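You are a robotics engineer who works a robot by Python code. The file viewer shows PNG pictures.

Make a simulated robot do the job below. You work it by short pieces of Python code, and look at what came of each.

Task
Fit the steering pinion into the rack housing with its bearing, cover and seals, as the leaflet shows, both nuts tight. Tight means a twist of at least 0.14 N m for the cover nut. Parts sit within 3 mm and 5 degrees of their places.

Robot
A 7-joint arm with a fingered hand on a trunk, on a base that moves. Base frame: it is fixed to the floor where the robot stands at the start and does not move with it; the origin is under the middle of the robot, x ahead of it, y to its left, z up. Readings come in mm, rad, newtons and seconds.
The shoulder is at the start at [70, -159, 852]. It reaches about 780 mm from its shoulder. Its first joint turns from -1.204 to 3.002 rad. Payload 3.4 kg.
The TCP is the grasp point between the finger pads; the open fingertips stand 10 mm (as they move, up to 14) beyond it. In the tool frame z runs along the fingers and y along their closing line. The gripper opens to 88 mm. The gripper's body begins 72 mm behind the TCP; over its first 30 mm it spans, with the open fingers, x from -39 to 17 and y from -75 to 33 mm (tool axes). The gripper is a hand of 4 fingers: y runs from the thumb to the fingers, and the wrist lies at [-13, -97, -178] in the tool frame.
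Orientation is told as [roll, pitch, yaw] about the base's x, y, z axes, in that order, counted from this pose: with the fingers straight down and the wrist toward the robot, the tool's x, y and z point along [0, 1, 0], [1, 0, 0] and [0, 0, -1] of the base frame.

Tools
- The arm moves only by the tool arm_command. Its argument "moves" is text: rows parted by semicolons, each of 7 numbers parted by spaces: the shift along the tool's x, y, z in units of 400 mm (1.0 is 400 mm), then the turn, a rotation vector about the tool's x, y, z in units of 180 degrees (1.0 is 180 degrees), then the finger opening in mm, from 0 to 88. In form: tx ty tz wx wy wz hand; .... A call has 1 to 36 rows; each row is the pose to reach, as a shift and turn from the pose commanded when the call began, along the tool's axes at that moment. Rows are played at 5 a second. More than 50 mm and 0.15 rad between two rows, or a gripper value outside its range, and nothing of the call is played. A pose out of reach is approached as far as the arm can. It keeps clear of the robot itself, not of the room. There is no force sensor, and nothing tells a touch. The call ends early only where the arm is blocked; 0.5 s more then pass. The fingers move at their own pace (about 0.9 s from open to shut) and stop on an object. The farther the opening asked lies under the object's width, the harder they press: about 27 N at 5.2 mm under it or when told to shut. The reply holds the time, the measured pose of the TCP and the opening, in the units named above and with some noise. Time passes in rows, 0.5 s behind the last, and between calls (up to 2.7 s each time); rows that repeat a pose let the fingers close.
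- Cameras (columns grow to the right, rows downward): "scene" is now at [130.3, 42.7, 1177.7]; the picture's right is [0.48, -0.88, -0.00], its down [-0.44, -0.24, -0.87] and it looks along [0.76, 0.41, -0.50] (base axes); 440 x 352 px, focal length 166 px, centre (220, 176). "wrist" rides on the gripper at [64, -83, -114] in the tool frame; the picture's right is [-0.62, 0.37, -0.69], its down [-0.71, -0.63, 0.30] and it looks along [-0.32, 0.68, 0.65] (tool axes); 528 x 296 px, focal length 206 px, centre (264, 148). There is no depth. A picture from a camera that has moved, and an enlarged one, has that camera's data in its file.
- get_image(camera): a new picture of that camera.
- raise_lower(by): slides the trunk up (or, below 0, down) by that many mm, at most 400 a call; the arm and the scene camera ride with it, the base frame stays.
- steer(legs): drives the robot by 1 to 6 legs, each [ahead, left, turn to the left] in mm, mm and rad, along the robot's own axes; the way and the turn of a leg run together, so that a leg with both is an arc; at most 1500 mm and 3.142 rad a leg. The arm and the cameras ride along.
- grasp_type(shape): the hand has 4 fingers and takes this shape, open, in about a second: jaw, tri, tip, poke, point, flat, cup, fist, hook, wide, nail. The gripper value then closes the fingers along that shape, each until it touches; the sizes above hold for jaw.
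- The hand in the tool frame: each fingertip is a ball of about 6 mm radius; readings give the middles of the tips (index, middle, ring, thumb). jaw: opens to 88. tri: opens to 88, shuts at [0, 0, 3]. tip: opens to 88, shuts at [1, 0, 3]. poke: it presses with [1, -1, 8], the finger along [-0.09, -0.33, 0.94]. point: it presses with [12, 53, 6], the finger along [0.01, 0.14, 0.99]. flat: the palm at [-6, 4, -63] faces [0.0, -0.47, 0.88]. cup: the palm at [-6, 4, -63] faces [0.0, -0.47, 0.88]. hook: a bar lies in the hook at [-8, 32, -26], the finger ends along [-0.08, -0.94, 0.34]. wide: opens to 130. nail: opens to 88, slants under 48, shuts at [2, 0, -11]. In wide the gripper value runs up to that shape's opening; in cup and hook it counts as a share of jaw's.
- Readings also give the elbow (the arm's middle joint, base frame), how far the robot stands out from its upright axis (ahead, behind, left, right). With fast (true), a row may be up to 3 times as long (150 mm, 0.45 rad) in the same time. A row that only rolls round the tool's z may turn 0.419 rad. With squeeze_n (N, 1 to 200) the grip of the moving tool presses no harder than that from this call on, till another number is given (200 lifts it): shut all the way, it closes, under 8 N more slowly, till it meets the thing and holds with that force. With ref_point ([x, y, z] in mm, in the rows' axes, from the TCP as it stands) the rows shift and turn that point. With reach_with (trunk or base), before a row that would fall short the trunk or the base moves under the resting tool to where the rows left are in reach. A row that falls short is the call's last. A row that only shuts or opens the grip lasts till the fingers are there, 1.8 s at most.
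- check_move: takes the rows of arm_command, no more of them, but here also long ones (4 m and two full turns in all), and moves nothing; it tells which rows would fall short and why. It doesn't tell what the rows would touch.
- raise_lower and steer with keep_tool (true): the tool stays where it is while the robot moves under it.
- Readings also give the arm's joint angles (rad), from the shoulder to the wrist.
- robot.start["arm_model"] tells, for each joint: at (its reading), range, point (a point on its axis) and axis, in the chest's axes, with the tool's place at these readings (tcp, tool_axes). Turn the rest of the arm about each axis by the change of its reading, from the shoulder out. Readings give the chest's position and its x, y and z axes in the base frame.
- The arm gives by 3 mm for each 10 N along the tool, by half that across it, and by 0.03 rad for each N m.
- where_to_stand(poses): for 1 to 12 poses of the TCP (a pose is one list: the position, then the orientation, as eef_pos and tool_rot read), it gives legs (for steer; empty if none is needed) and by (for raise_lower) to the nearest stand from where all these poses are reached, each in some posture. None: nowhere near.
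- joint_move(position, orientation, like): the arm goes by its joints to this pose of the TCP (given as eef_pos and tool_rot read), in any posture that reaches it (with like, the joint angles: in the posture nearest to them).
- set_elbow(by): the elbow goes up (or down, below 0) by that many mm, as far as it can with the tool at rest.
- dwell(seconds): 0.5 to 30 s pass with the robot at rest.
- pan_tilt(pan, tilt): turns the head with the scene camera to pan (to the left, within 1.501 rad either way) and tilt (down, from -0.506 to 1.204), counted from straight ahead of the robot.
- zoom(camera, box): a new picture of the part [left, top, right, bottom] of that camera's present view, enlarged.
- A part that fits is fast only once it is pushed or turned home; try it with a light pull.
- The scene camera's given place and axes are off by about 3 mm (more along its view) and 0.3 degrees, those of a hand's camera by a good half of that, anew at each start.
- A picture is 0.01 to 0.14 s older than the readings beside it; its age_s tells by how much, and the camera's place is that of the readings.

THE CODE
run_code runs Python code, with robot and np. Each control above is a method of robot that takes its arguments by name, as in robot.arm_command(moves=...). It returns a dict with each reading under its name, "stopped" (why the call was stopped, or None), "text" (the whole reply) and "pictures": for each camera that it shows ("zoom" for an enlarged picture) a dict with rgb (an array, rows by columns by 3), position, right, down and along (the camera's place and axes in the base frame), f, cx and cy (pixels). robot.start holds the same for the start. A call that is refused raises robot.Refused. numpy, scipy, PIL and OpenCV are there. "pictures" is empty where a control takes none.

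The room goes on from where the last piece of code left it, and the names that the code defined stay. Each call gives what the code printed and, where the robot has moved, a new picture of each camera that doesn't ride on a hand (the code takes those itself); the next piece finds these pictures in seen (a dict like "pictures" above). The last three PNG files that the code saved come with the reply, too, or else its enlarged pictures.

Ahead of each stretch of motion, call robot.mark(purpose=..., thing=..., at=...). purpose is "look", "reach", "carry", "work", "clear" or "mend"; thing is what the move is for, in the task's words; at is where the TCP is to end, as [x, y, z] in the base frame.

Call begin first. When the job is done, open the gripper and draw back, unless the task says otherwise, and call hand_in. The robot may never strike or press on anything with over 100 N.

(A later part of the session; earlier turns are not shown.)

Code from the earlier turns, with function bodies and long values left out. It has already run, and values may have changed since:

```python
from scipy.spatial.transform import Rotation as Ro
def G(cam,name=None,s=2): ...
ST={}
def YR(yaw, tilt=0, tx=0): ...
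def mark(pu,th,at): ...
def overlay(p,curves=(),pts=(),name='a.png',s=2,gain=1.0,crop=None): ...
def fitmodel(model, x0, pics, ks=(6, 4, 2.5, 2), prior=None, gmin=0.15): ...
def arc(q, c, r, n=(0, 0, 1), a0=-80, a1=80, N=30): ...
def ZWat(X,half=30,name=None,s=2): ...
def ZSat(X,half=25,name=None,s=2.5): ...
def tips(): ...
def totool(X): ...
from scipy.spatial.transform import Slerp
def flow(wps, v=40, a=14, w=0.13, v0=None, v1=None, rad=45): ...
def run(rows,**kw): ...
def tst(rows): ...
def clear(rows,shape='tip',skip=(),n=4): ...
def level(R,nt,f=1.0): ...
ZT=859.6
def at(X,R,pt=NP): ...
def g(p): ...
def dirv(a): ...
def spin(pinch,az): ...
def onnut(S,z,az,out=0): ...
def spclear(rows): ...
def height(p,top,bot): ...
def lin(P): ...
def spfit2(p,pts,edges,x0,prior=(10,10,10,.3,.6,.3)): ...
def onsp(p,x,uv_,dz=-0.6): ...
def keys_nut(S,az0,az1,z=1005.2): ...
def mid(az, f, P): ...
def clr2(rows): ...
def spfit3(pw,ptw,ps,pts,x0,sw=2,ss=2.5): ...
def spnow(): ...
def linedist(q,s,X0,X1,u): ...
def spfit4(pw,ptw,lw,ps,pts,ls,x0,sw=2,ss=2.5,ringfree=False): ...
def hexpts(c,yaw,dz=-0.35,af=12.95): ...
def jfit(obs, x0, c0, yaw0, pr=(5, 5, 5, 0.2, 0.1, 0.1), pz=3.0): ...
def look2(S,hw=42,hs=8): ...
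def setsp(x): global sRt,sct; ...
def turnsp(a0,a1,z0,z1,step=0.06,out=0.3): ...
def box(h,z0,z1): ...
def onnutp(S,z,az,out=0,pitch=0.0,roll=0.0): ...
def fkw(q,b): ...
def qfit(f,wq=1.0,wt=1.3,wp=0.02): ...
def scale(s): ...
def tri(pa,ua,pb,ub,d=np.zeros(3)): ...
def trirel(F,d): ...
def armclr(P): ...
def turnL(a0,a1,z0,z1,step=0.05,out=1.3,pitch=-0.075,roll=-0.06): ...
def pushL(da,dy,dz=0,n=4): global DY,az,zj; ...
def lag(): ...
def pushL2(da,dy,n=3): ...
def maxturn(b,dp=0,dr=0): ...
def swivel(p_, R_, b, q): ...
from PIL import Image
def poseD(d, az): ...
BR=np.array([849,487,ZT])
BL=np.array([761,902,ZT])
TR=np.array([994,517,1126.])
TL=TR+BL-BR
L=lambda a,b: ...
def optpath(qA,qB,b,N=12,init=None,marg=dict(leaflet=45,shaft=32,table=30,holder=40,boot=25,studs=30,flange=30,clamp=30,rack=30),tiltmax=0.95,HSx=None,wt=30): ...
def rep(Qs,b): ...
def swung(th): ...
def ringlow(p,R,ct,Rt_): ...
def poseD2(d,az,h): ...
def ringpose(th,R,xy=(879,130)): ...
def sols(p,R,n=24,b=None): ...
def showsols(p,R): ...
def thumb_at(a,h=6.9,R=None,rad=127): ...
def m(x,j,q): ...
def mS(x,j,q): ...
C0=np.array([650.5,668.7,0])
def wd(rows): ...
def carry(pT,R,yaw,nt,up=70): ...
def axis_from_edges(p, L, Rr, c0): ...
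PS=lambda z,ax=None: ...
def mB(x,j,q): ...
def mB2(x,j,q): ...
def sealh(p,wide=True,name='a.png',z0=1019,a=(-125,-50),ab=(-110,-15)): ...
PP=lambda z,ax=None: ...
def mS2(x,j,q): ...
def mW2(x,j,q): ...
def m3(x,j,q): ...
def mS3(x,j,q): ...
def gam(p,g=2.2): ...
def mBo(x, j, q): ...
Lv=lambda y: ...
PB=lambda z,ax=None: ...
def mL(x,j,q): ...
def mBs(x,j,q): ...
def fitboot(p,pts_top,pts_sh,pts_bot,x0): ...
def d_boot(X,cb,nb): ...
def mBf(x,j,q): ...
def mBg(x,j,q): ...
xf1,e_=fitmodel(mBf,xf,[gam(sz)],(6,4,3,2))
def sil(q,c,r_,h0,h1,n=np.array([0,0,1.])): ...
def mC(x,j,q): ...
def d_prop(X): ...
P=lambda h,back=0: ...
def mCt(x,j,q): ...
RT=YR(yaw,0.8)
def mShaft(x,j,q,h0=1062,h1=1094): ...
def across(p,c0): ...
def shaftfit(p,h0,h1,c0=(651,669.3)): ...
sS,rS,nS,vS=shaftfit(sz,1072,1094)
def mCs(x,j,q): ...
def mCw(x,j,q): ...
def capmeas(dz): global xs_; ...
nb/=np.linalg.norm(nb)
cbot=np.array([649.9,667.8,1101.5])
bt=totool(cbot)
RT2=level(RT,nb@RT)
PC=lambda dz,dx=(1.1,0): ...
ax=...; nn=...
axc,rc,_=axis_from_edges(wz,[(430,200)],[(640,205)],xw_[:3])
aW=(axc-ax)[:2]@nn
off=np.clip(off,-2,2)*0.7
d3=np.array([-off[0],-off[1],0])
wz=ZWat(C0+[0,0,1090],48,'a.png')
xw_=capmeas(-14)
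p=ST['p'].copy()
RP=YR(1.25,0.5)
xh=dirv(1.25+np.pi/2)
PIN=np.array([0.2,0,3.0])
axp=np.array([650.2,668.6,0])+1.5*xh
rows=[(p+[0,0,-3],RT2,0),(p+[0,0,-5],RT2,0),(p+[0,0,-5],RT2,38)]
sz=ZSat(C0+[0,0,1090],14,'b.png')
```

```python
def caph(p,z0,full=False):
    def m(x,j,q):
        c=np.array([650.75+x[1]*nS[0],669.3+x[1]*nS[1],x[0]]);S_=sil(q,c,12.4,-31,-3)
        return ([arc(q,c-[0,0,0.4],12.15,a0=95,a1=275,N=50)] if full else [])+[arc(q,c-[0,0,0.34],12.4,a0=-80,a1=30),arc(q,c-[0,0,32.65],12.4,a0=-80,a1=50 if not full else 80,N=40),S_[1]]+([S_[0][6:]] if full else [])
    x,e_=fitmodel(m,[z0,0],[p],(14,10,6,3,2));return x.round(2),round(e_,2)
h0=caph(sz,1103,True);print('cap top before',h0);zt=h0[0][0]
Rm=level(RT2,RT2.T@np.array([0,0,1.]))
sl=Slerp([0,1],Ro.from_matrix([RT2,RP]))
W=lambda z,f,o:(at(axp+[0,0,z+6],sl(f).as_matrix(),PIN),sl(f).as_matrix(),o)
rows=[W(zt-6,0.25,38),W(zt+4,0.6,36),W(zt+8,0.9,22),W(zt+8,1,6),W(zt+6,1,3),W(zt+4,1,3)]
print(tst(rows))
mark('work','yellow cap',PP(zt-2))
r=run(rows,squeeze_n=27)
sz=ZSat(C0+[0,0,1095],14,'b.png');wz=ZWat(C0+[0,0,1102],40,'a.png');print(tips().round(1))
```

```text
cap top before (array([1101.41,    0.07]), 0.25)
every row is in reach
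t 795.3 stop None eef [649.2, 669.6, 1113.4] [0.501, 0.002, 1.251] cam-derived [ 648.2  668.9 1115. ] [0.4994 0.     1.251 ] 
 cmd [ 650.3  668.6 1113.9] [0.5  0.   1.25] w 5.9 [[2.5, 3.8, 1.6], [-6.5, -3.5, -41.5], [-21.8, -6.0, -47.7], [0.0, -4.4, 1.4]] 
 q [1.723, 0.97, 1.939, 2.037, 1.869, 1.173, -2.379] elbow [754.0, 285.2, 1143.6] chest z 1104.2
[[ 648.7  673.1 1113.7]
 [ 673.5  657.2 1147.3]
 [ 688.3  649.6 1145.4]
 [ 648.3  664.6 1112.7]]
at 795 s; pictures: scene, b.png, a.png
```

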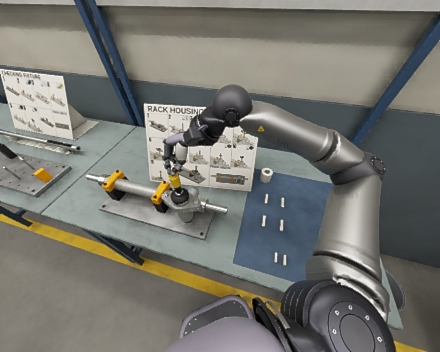

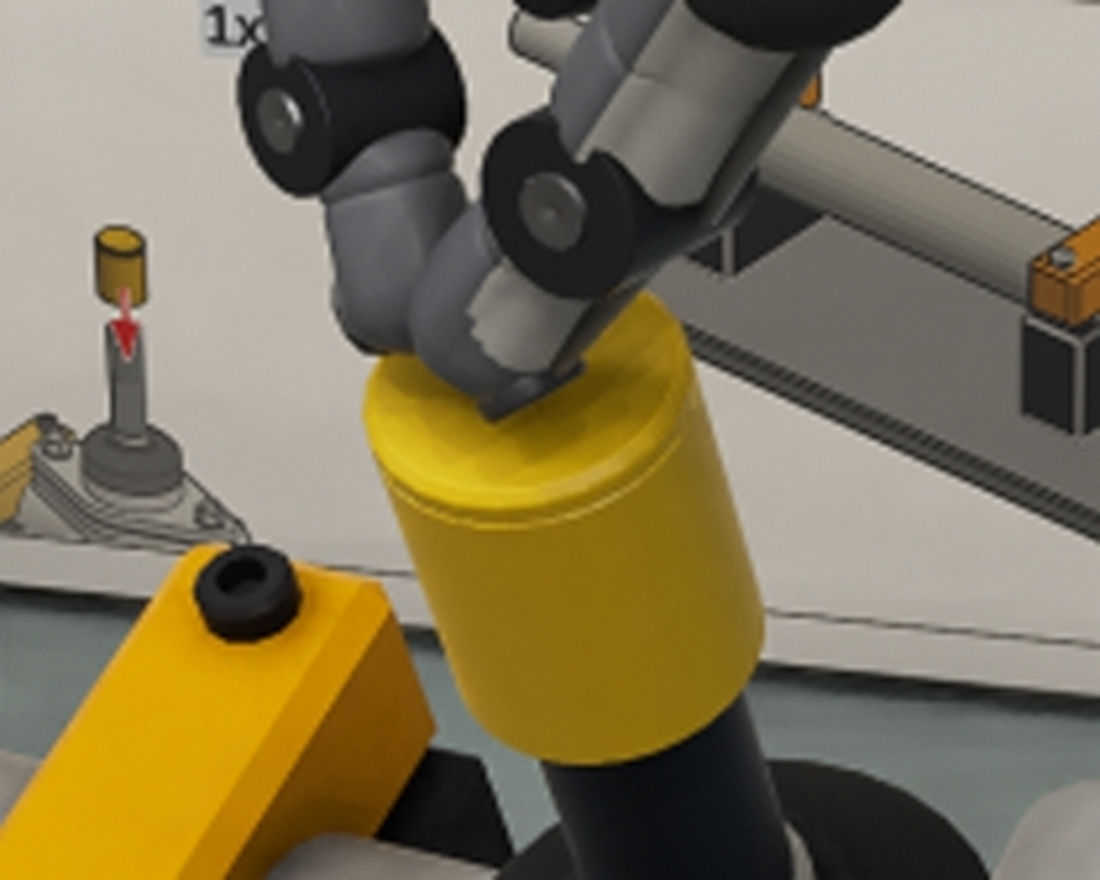

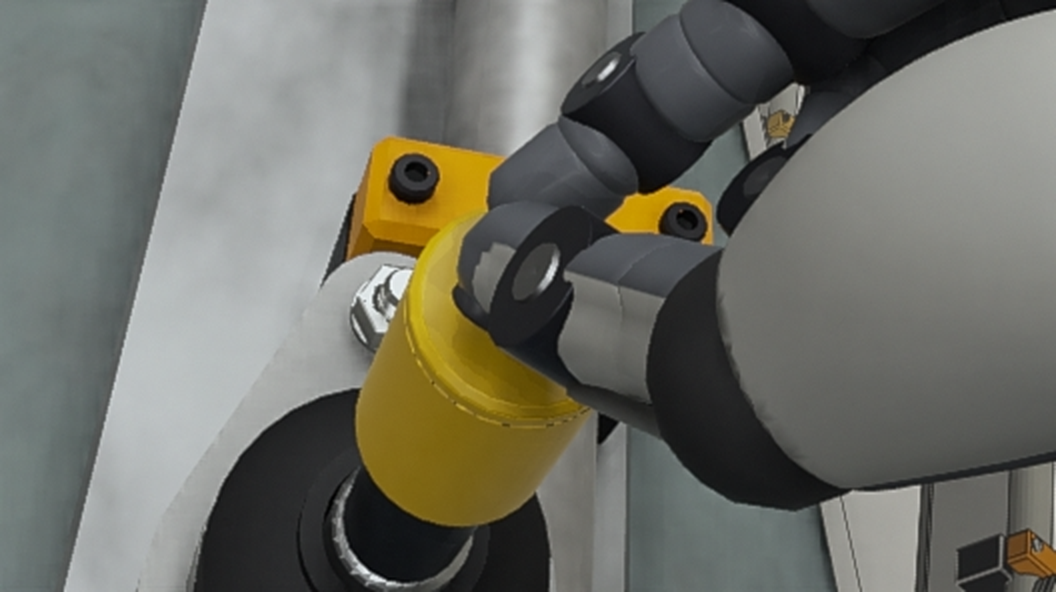

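```python
h1=caph(sz,1101.4);print('before',h1)
axp=axp+[0.8,0,0]
rows=[(PP(z),RP,3) for z in (1102,1099,1096,1093,1090.5,1088.5,1088.5)]
r=run(rows,squeeze_n=27)
if ST['bad'] and not r['stopped']: ST['p'],ST['R'],ST['o']=rows[-1]
sz=ZSat(C0+[0,0,1095],14,'b.png');print('under load',caph(sz,1100))
```

```text
before (array([1101.28,    0.08]), 0.25)
!! t: 797.3
eef_pos: [650.9, 668.4, 1110.1]
tool_rot: [0.505, -0.021, 1.248]
gripper_width: 5.0
shape: tip
fingertips: [[0.6, 6.7, 3.7], [-7.4, -3.2, -40.1], [-20.7, -6.1, -46.7], [1.5, -4.9, 2.4]]
joint angles: [1.707, 0.991, 1.937, 2.051, 1.859, 1.141, -2.393]
elbow: [752.3, 276.3, 1140.1]
joints allow a turn about the tool's z of: [2.793, -0.524]
trunk travel left (down, up): [-731.0, 109.0]
robot x, y, heading: [322.3, 413.5, 0.695]
stands out: [473.0, 247.0, 263.0, 450.0]
chest position: [324.1, 411.1, 1106.6]
chest axes: [[0.768, 0.6404, 0.0011], [-0.6404, 0.768, 0.0011], [-0.0001, -0.0016, 1.0]]
head pan, tilt: [-0.351, 0.85]
t 797.3 stop None eef [650.9, 668.4, 1110.1] [0.505, -0.021, 1.248] cam-derived [ 650.9  666.5 1109.8] [ 0.5035 -0.0214  1.2459] 
 cmd [ 650.9  667.5 1109.9] [ 0.5043 -0.0212  1.2469] w 5.0 [[0.6, 6.7, 3.7], [-7.4, -3.2, -40.1], [-20.7, -6.1, -46.7], [1.5, -4.9, 2.4]] 
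 q [1.707, 0.991, 1.937, 2.051, 1.859, 1.141, -2.393] elbow [752.3, 276.3, 1140.1] chest z 1106.6
under load (array([1099.02,    0.5 ]), 0.33)
at 797 s; pictures: scene, b.png
```

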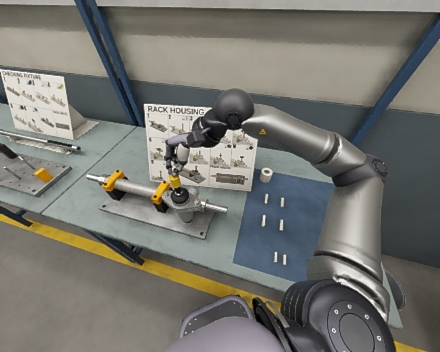

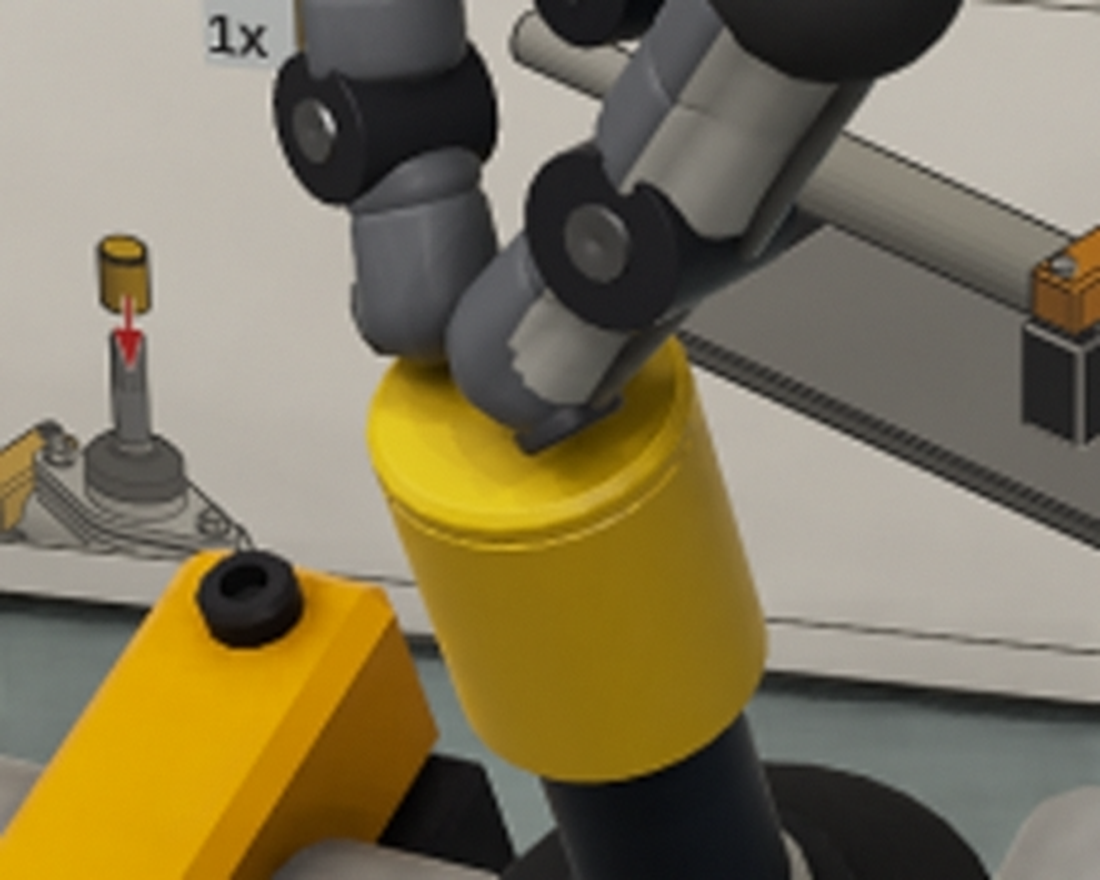

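```python
print(ST['p'].round(1),ST['o'])
rows=[(PP(1096),RP,3),(PP(1105),RP,8),(PP(1115,axp-4*xh),RP,24)]
ST0=(ST['p'],ST['R'],ST['o']);ST['p'],ST['R'],ST['o']=rows[-1]
pE=np.array([770,470,1150.]);RE=YR(0.6,0.45)
rows2=flow([(PP(1135,axp-45*xh+[0,-25,0]),YR(1.1,0.5),55),(pE,RE,70)],v=36,a=12,w=0.13,v0=14)
ST['p'],ST['R'],ST['o']=ST0
rows=rows+rows2
print(len(rows),wd(rows),tst(rows),clear(rows[2:],'tip',n=3))
mark('clear','yellow cap',pE)
r=run(rows,squeeze_n=27)
sz=ZSat(C0+[0,0,1090],14,'a.png');print('cap top after',caph(sz,1099.2,True))
s2=ZSat(C0+[0,0,1030],36,'b.png');s=G('scene','s.png',2.5)
```

```text
[ 651.1  668.6 1097. ] 3
12 325 every row is in reach [(18.1, 'shaft', 'ttip', 0), (106.8, 'studs', 'ttip', 0), (125.0, 'flange', 'itip', 0)]
t 800.8 stop None eef [769.4, 471.5, 1149.6] [0.451, 0.001, 0.601] cam-derived [ 768.1  468.6 1148.4] [0.4493 0.0008 0.6036] 
 cmd [ 770.  470. 1150.] [ 0.45 -0.    0.6 ] w 72.6 [[-0.4, 41.0, 3.5], [-7.4, -3.2, -40.1], [-22.2, -5.0, -46.5], [-0.5, -40.6, 3.0]] 
 q [1.915, 1.621, 1.99, 2.138, 1.866, 1.452, -2.278] elbow [666.7, 129.1, 1121.0] chest z 1106.3
cap top after (array([1100.03,   -0.03]), 0.31)
at 801 s; pictures: scene, a.png, b.png, s.png
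```

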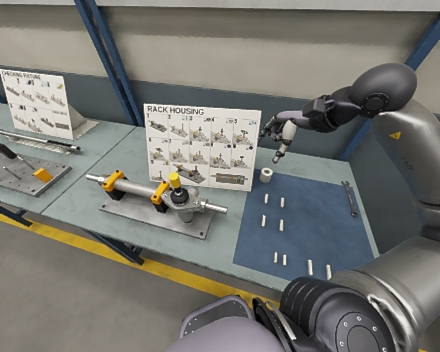

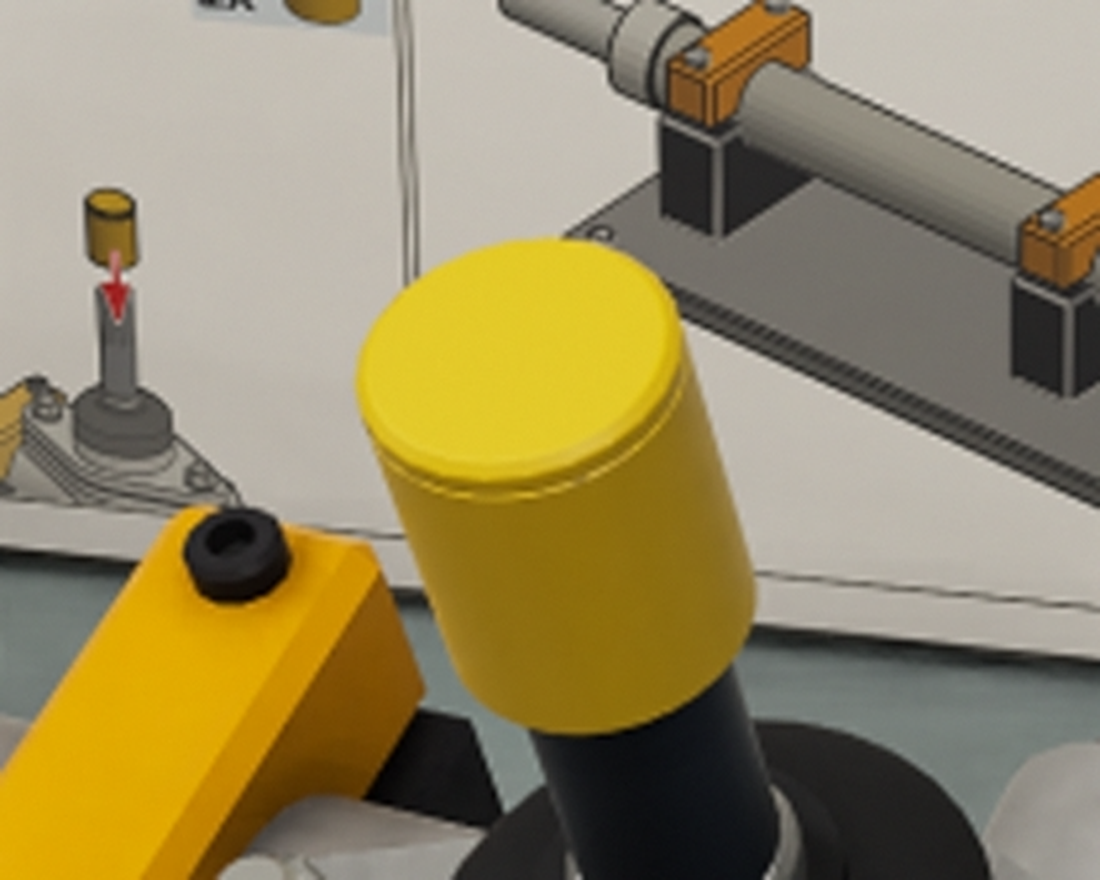

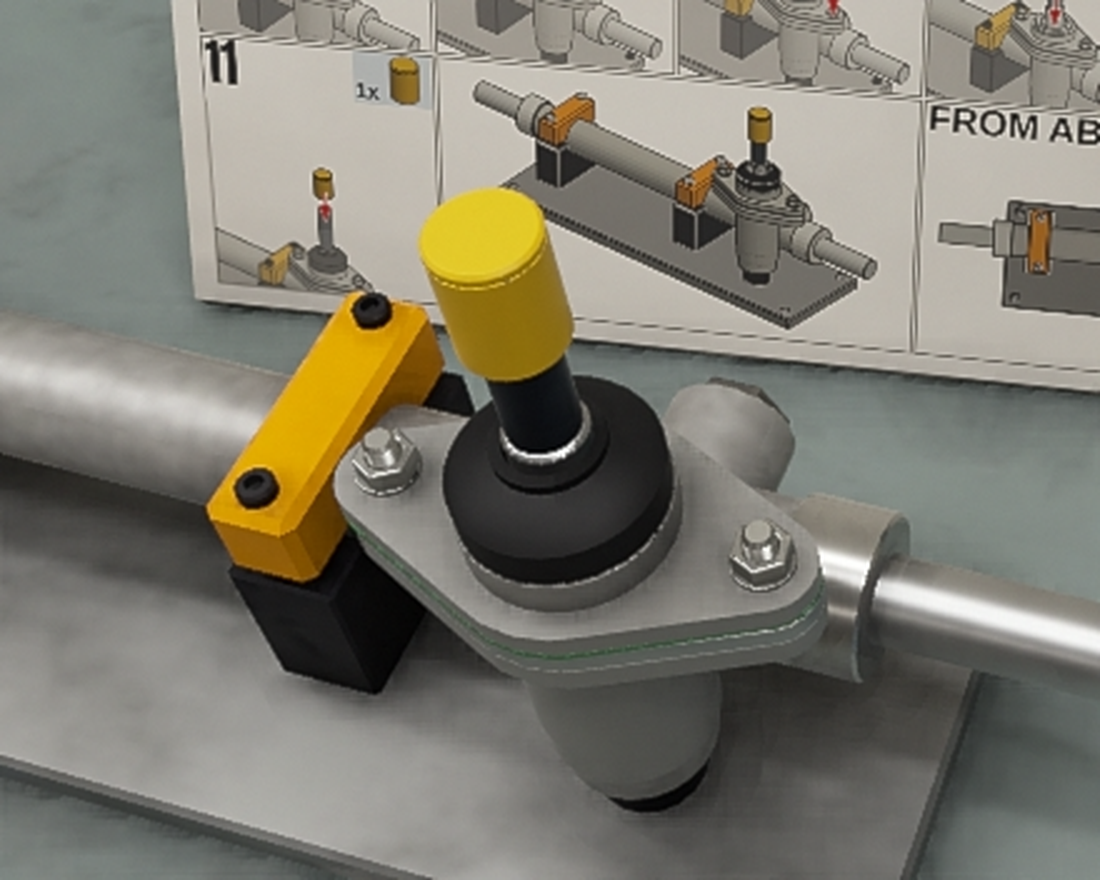

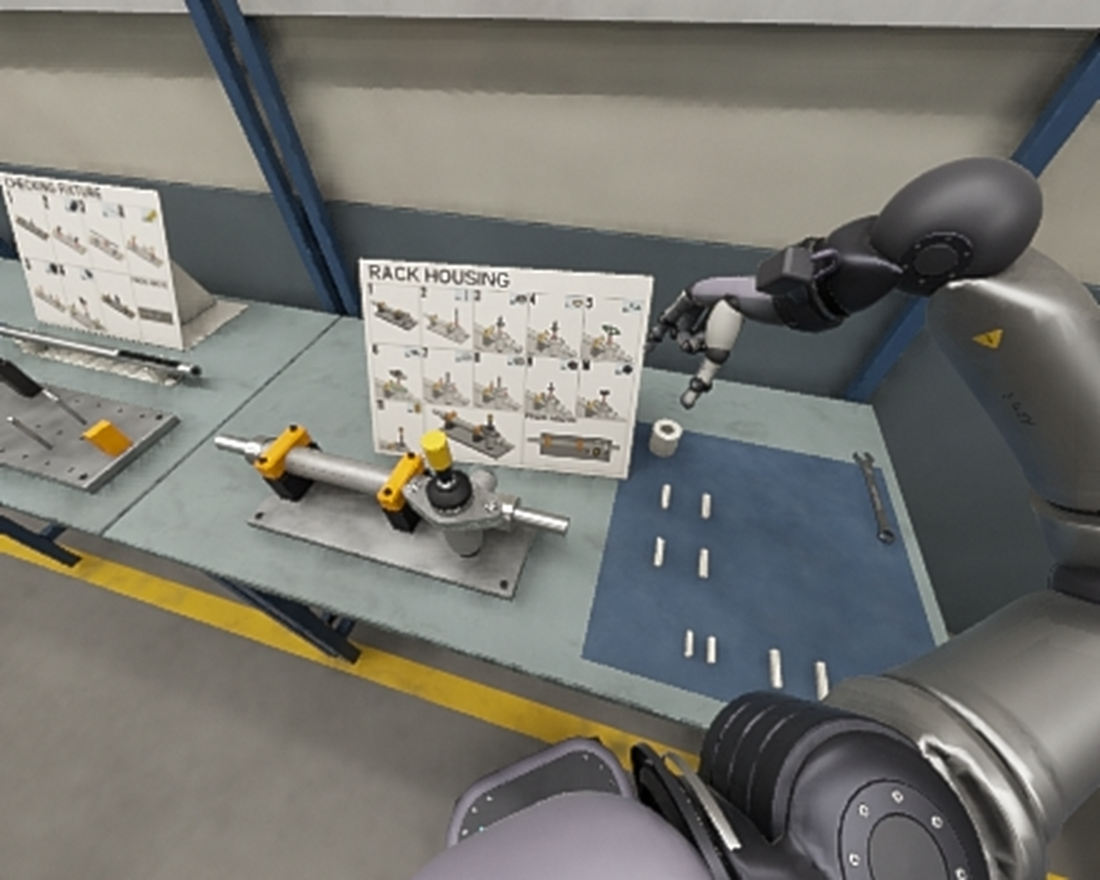

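```python
sb=ZSat(C0+[0,0,1015],17,'a.png')
xf2,e_=fitmodel(mBf,xf1,[gam(sb)],(6,4,3,2));print('boot',xf2.round(3),e_)
a=ZSat(np.array([648,717,1003.]),5,None);b_=ZSat(np.array([654,621,1003.]),5,None)
Image.fromarray(np.hstack([a['rgb'],b_['rgb']])).resize((1320,528),Image.LANCZOS).save('b.png')
sp=ZSat(np.array([945,120,865.]),24,None)
s=G('scene');L=lambda a,b:a+(b-a)*np.linspace(0,1,20)[:,None]
im1=overlay(s,[np.vstack([L(BR,BL),L(BL,TL),L(TL,TR),L(TR,BR)])],name=None,s=2)
im2=overlay(sp,[L(np.array([887.8,110.4,ZT+8]),np.array([1037.3,119,ZT+5.5]))],name=None,s=2)
Image.fromarray(np.hstack([im1,im2])).resize((1408,563),Image.LANCZOS).save('c.png')
```

```text
boot [ 650.923  669.574 1008.542    0.012    0.011] 0.23375815928021565
at 801 s; pictures: a.png, b.png, c.png
```

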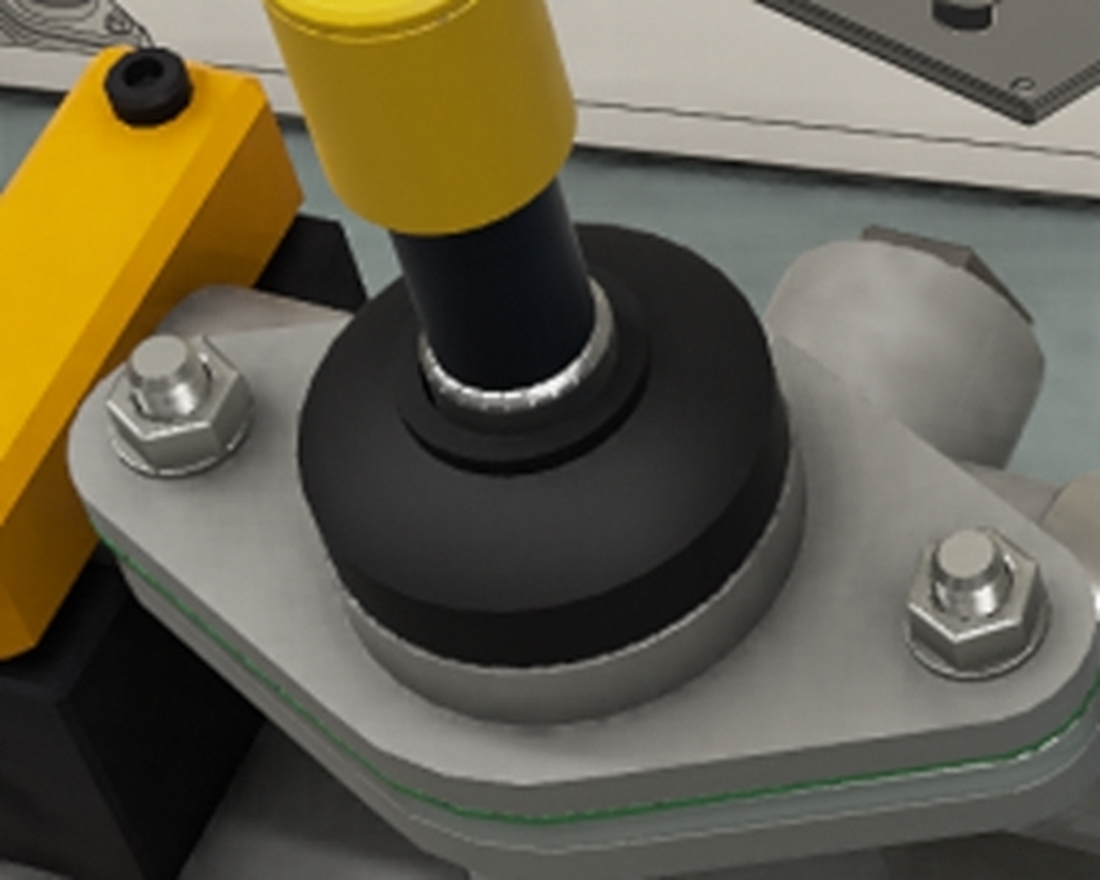

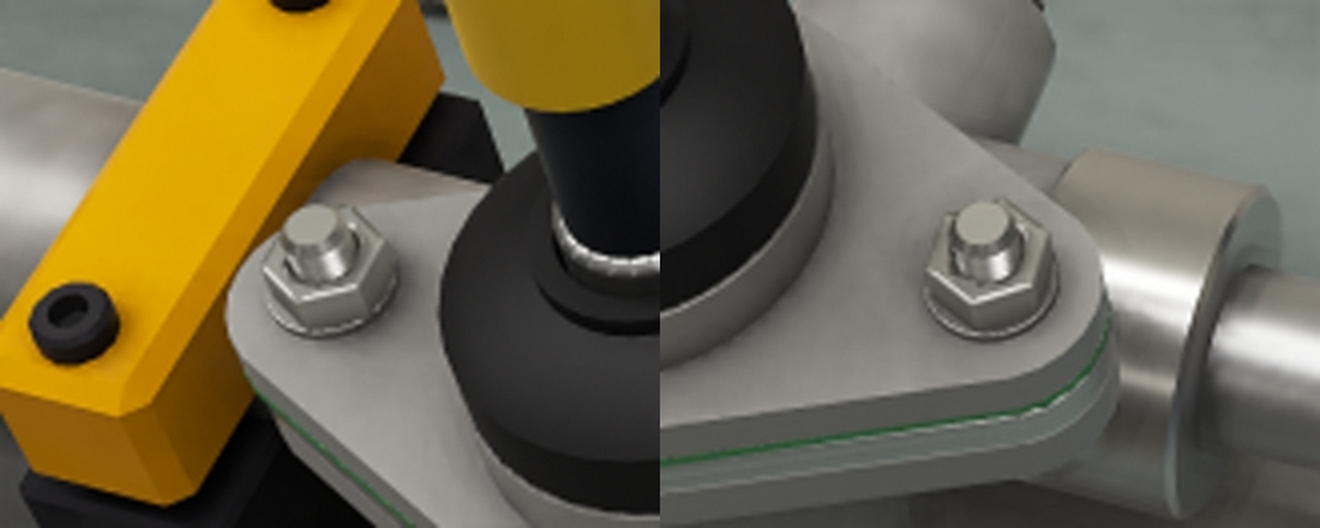

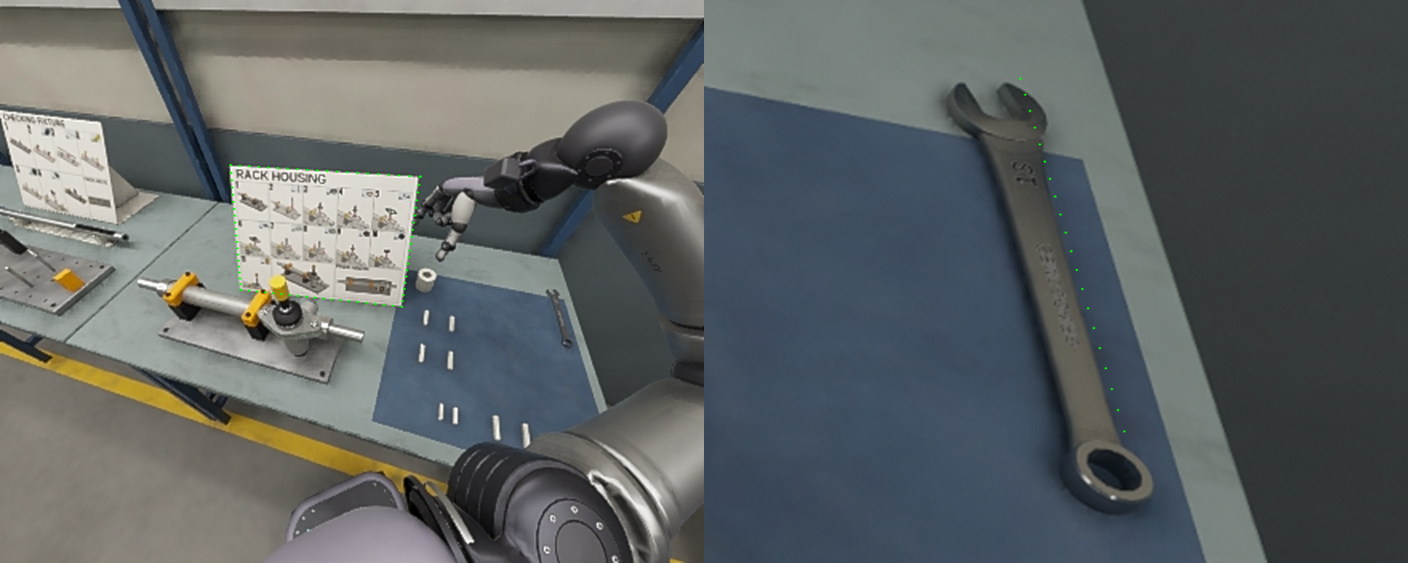

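Request:
hand_in()

```text
Handed in.
```

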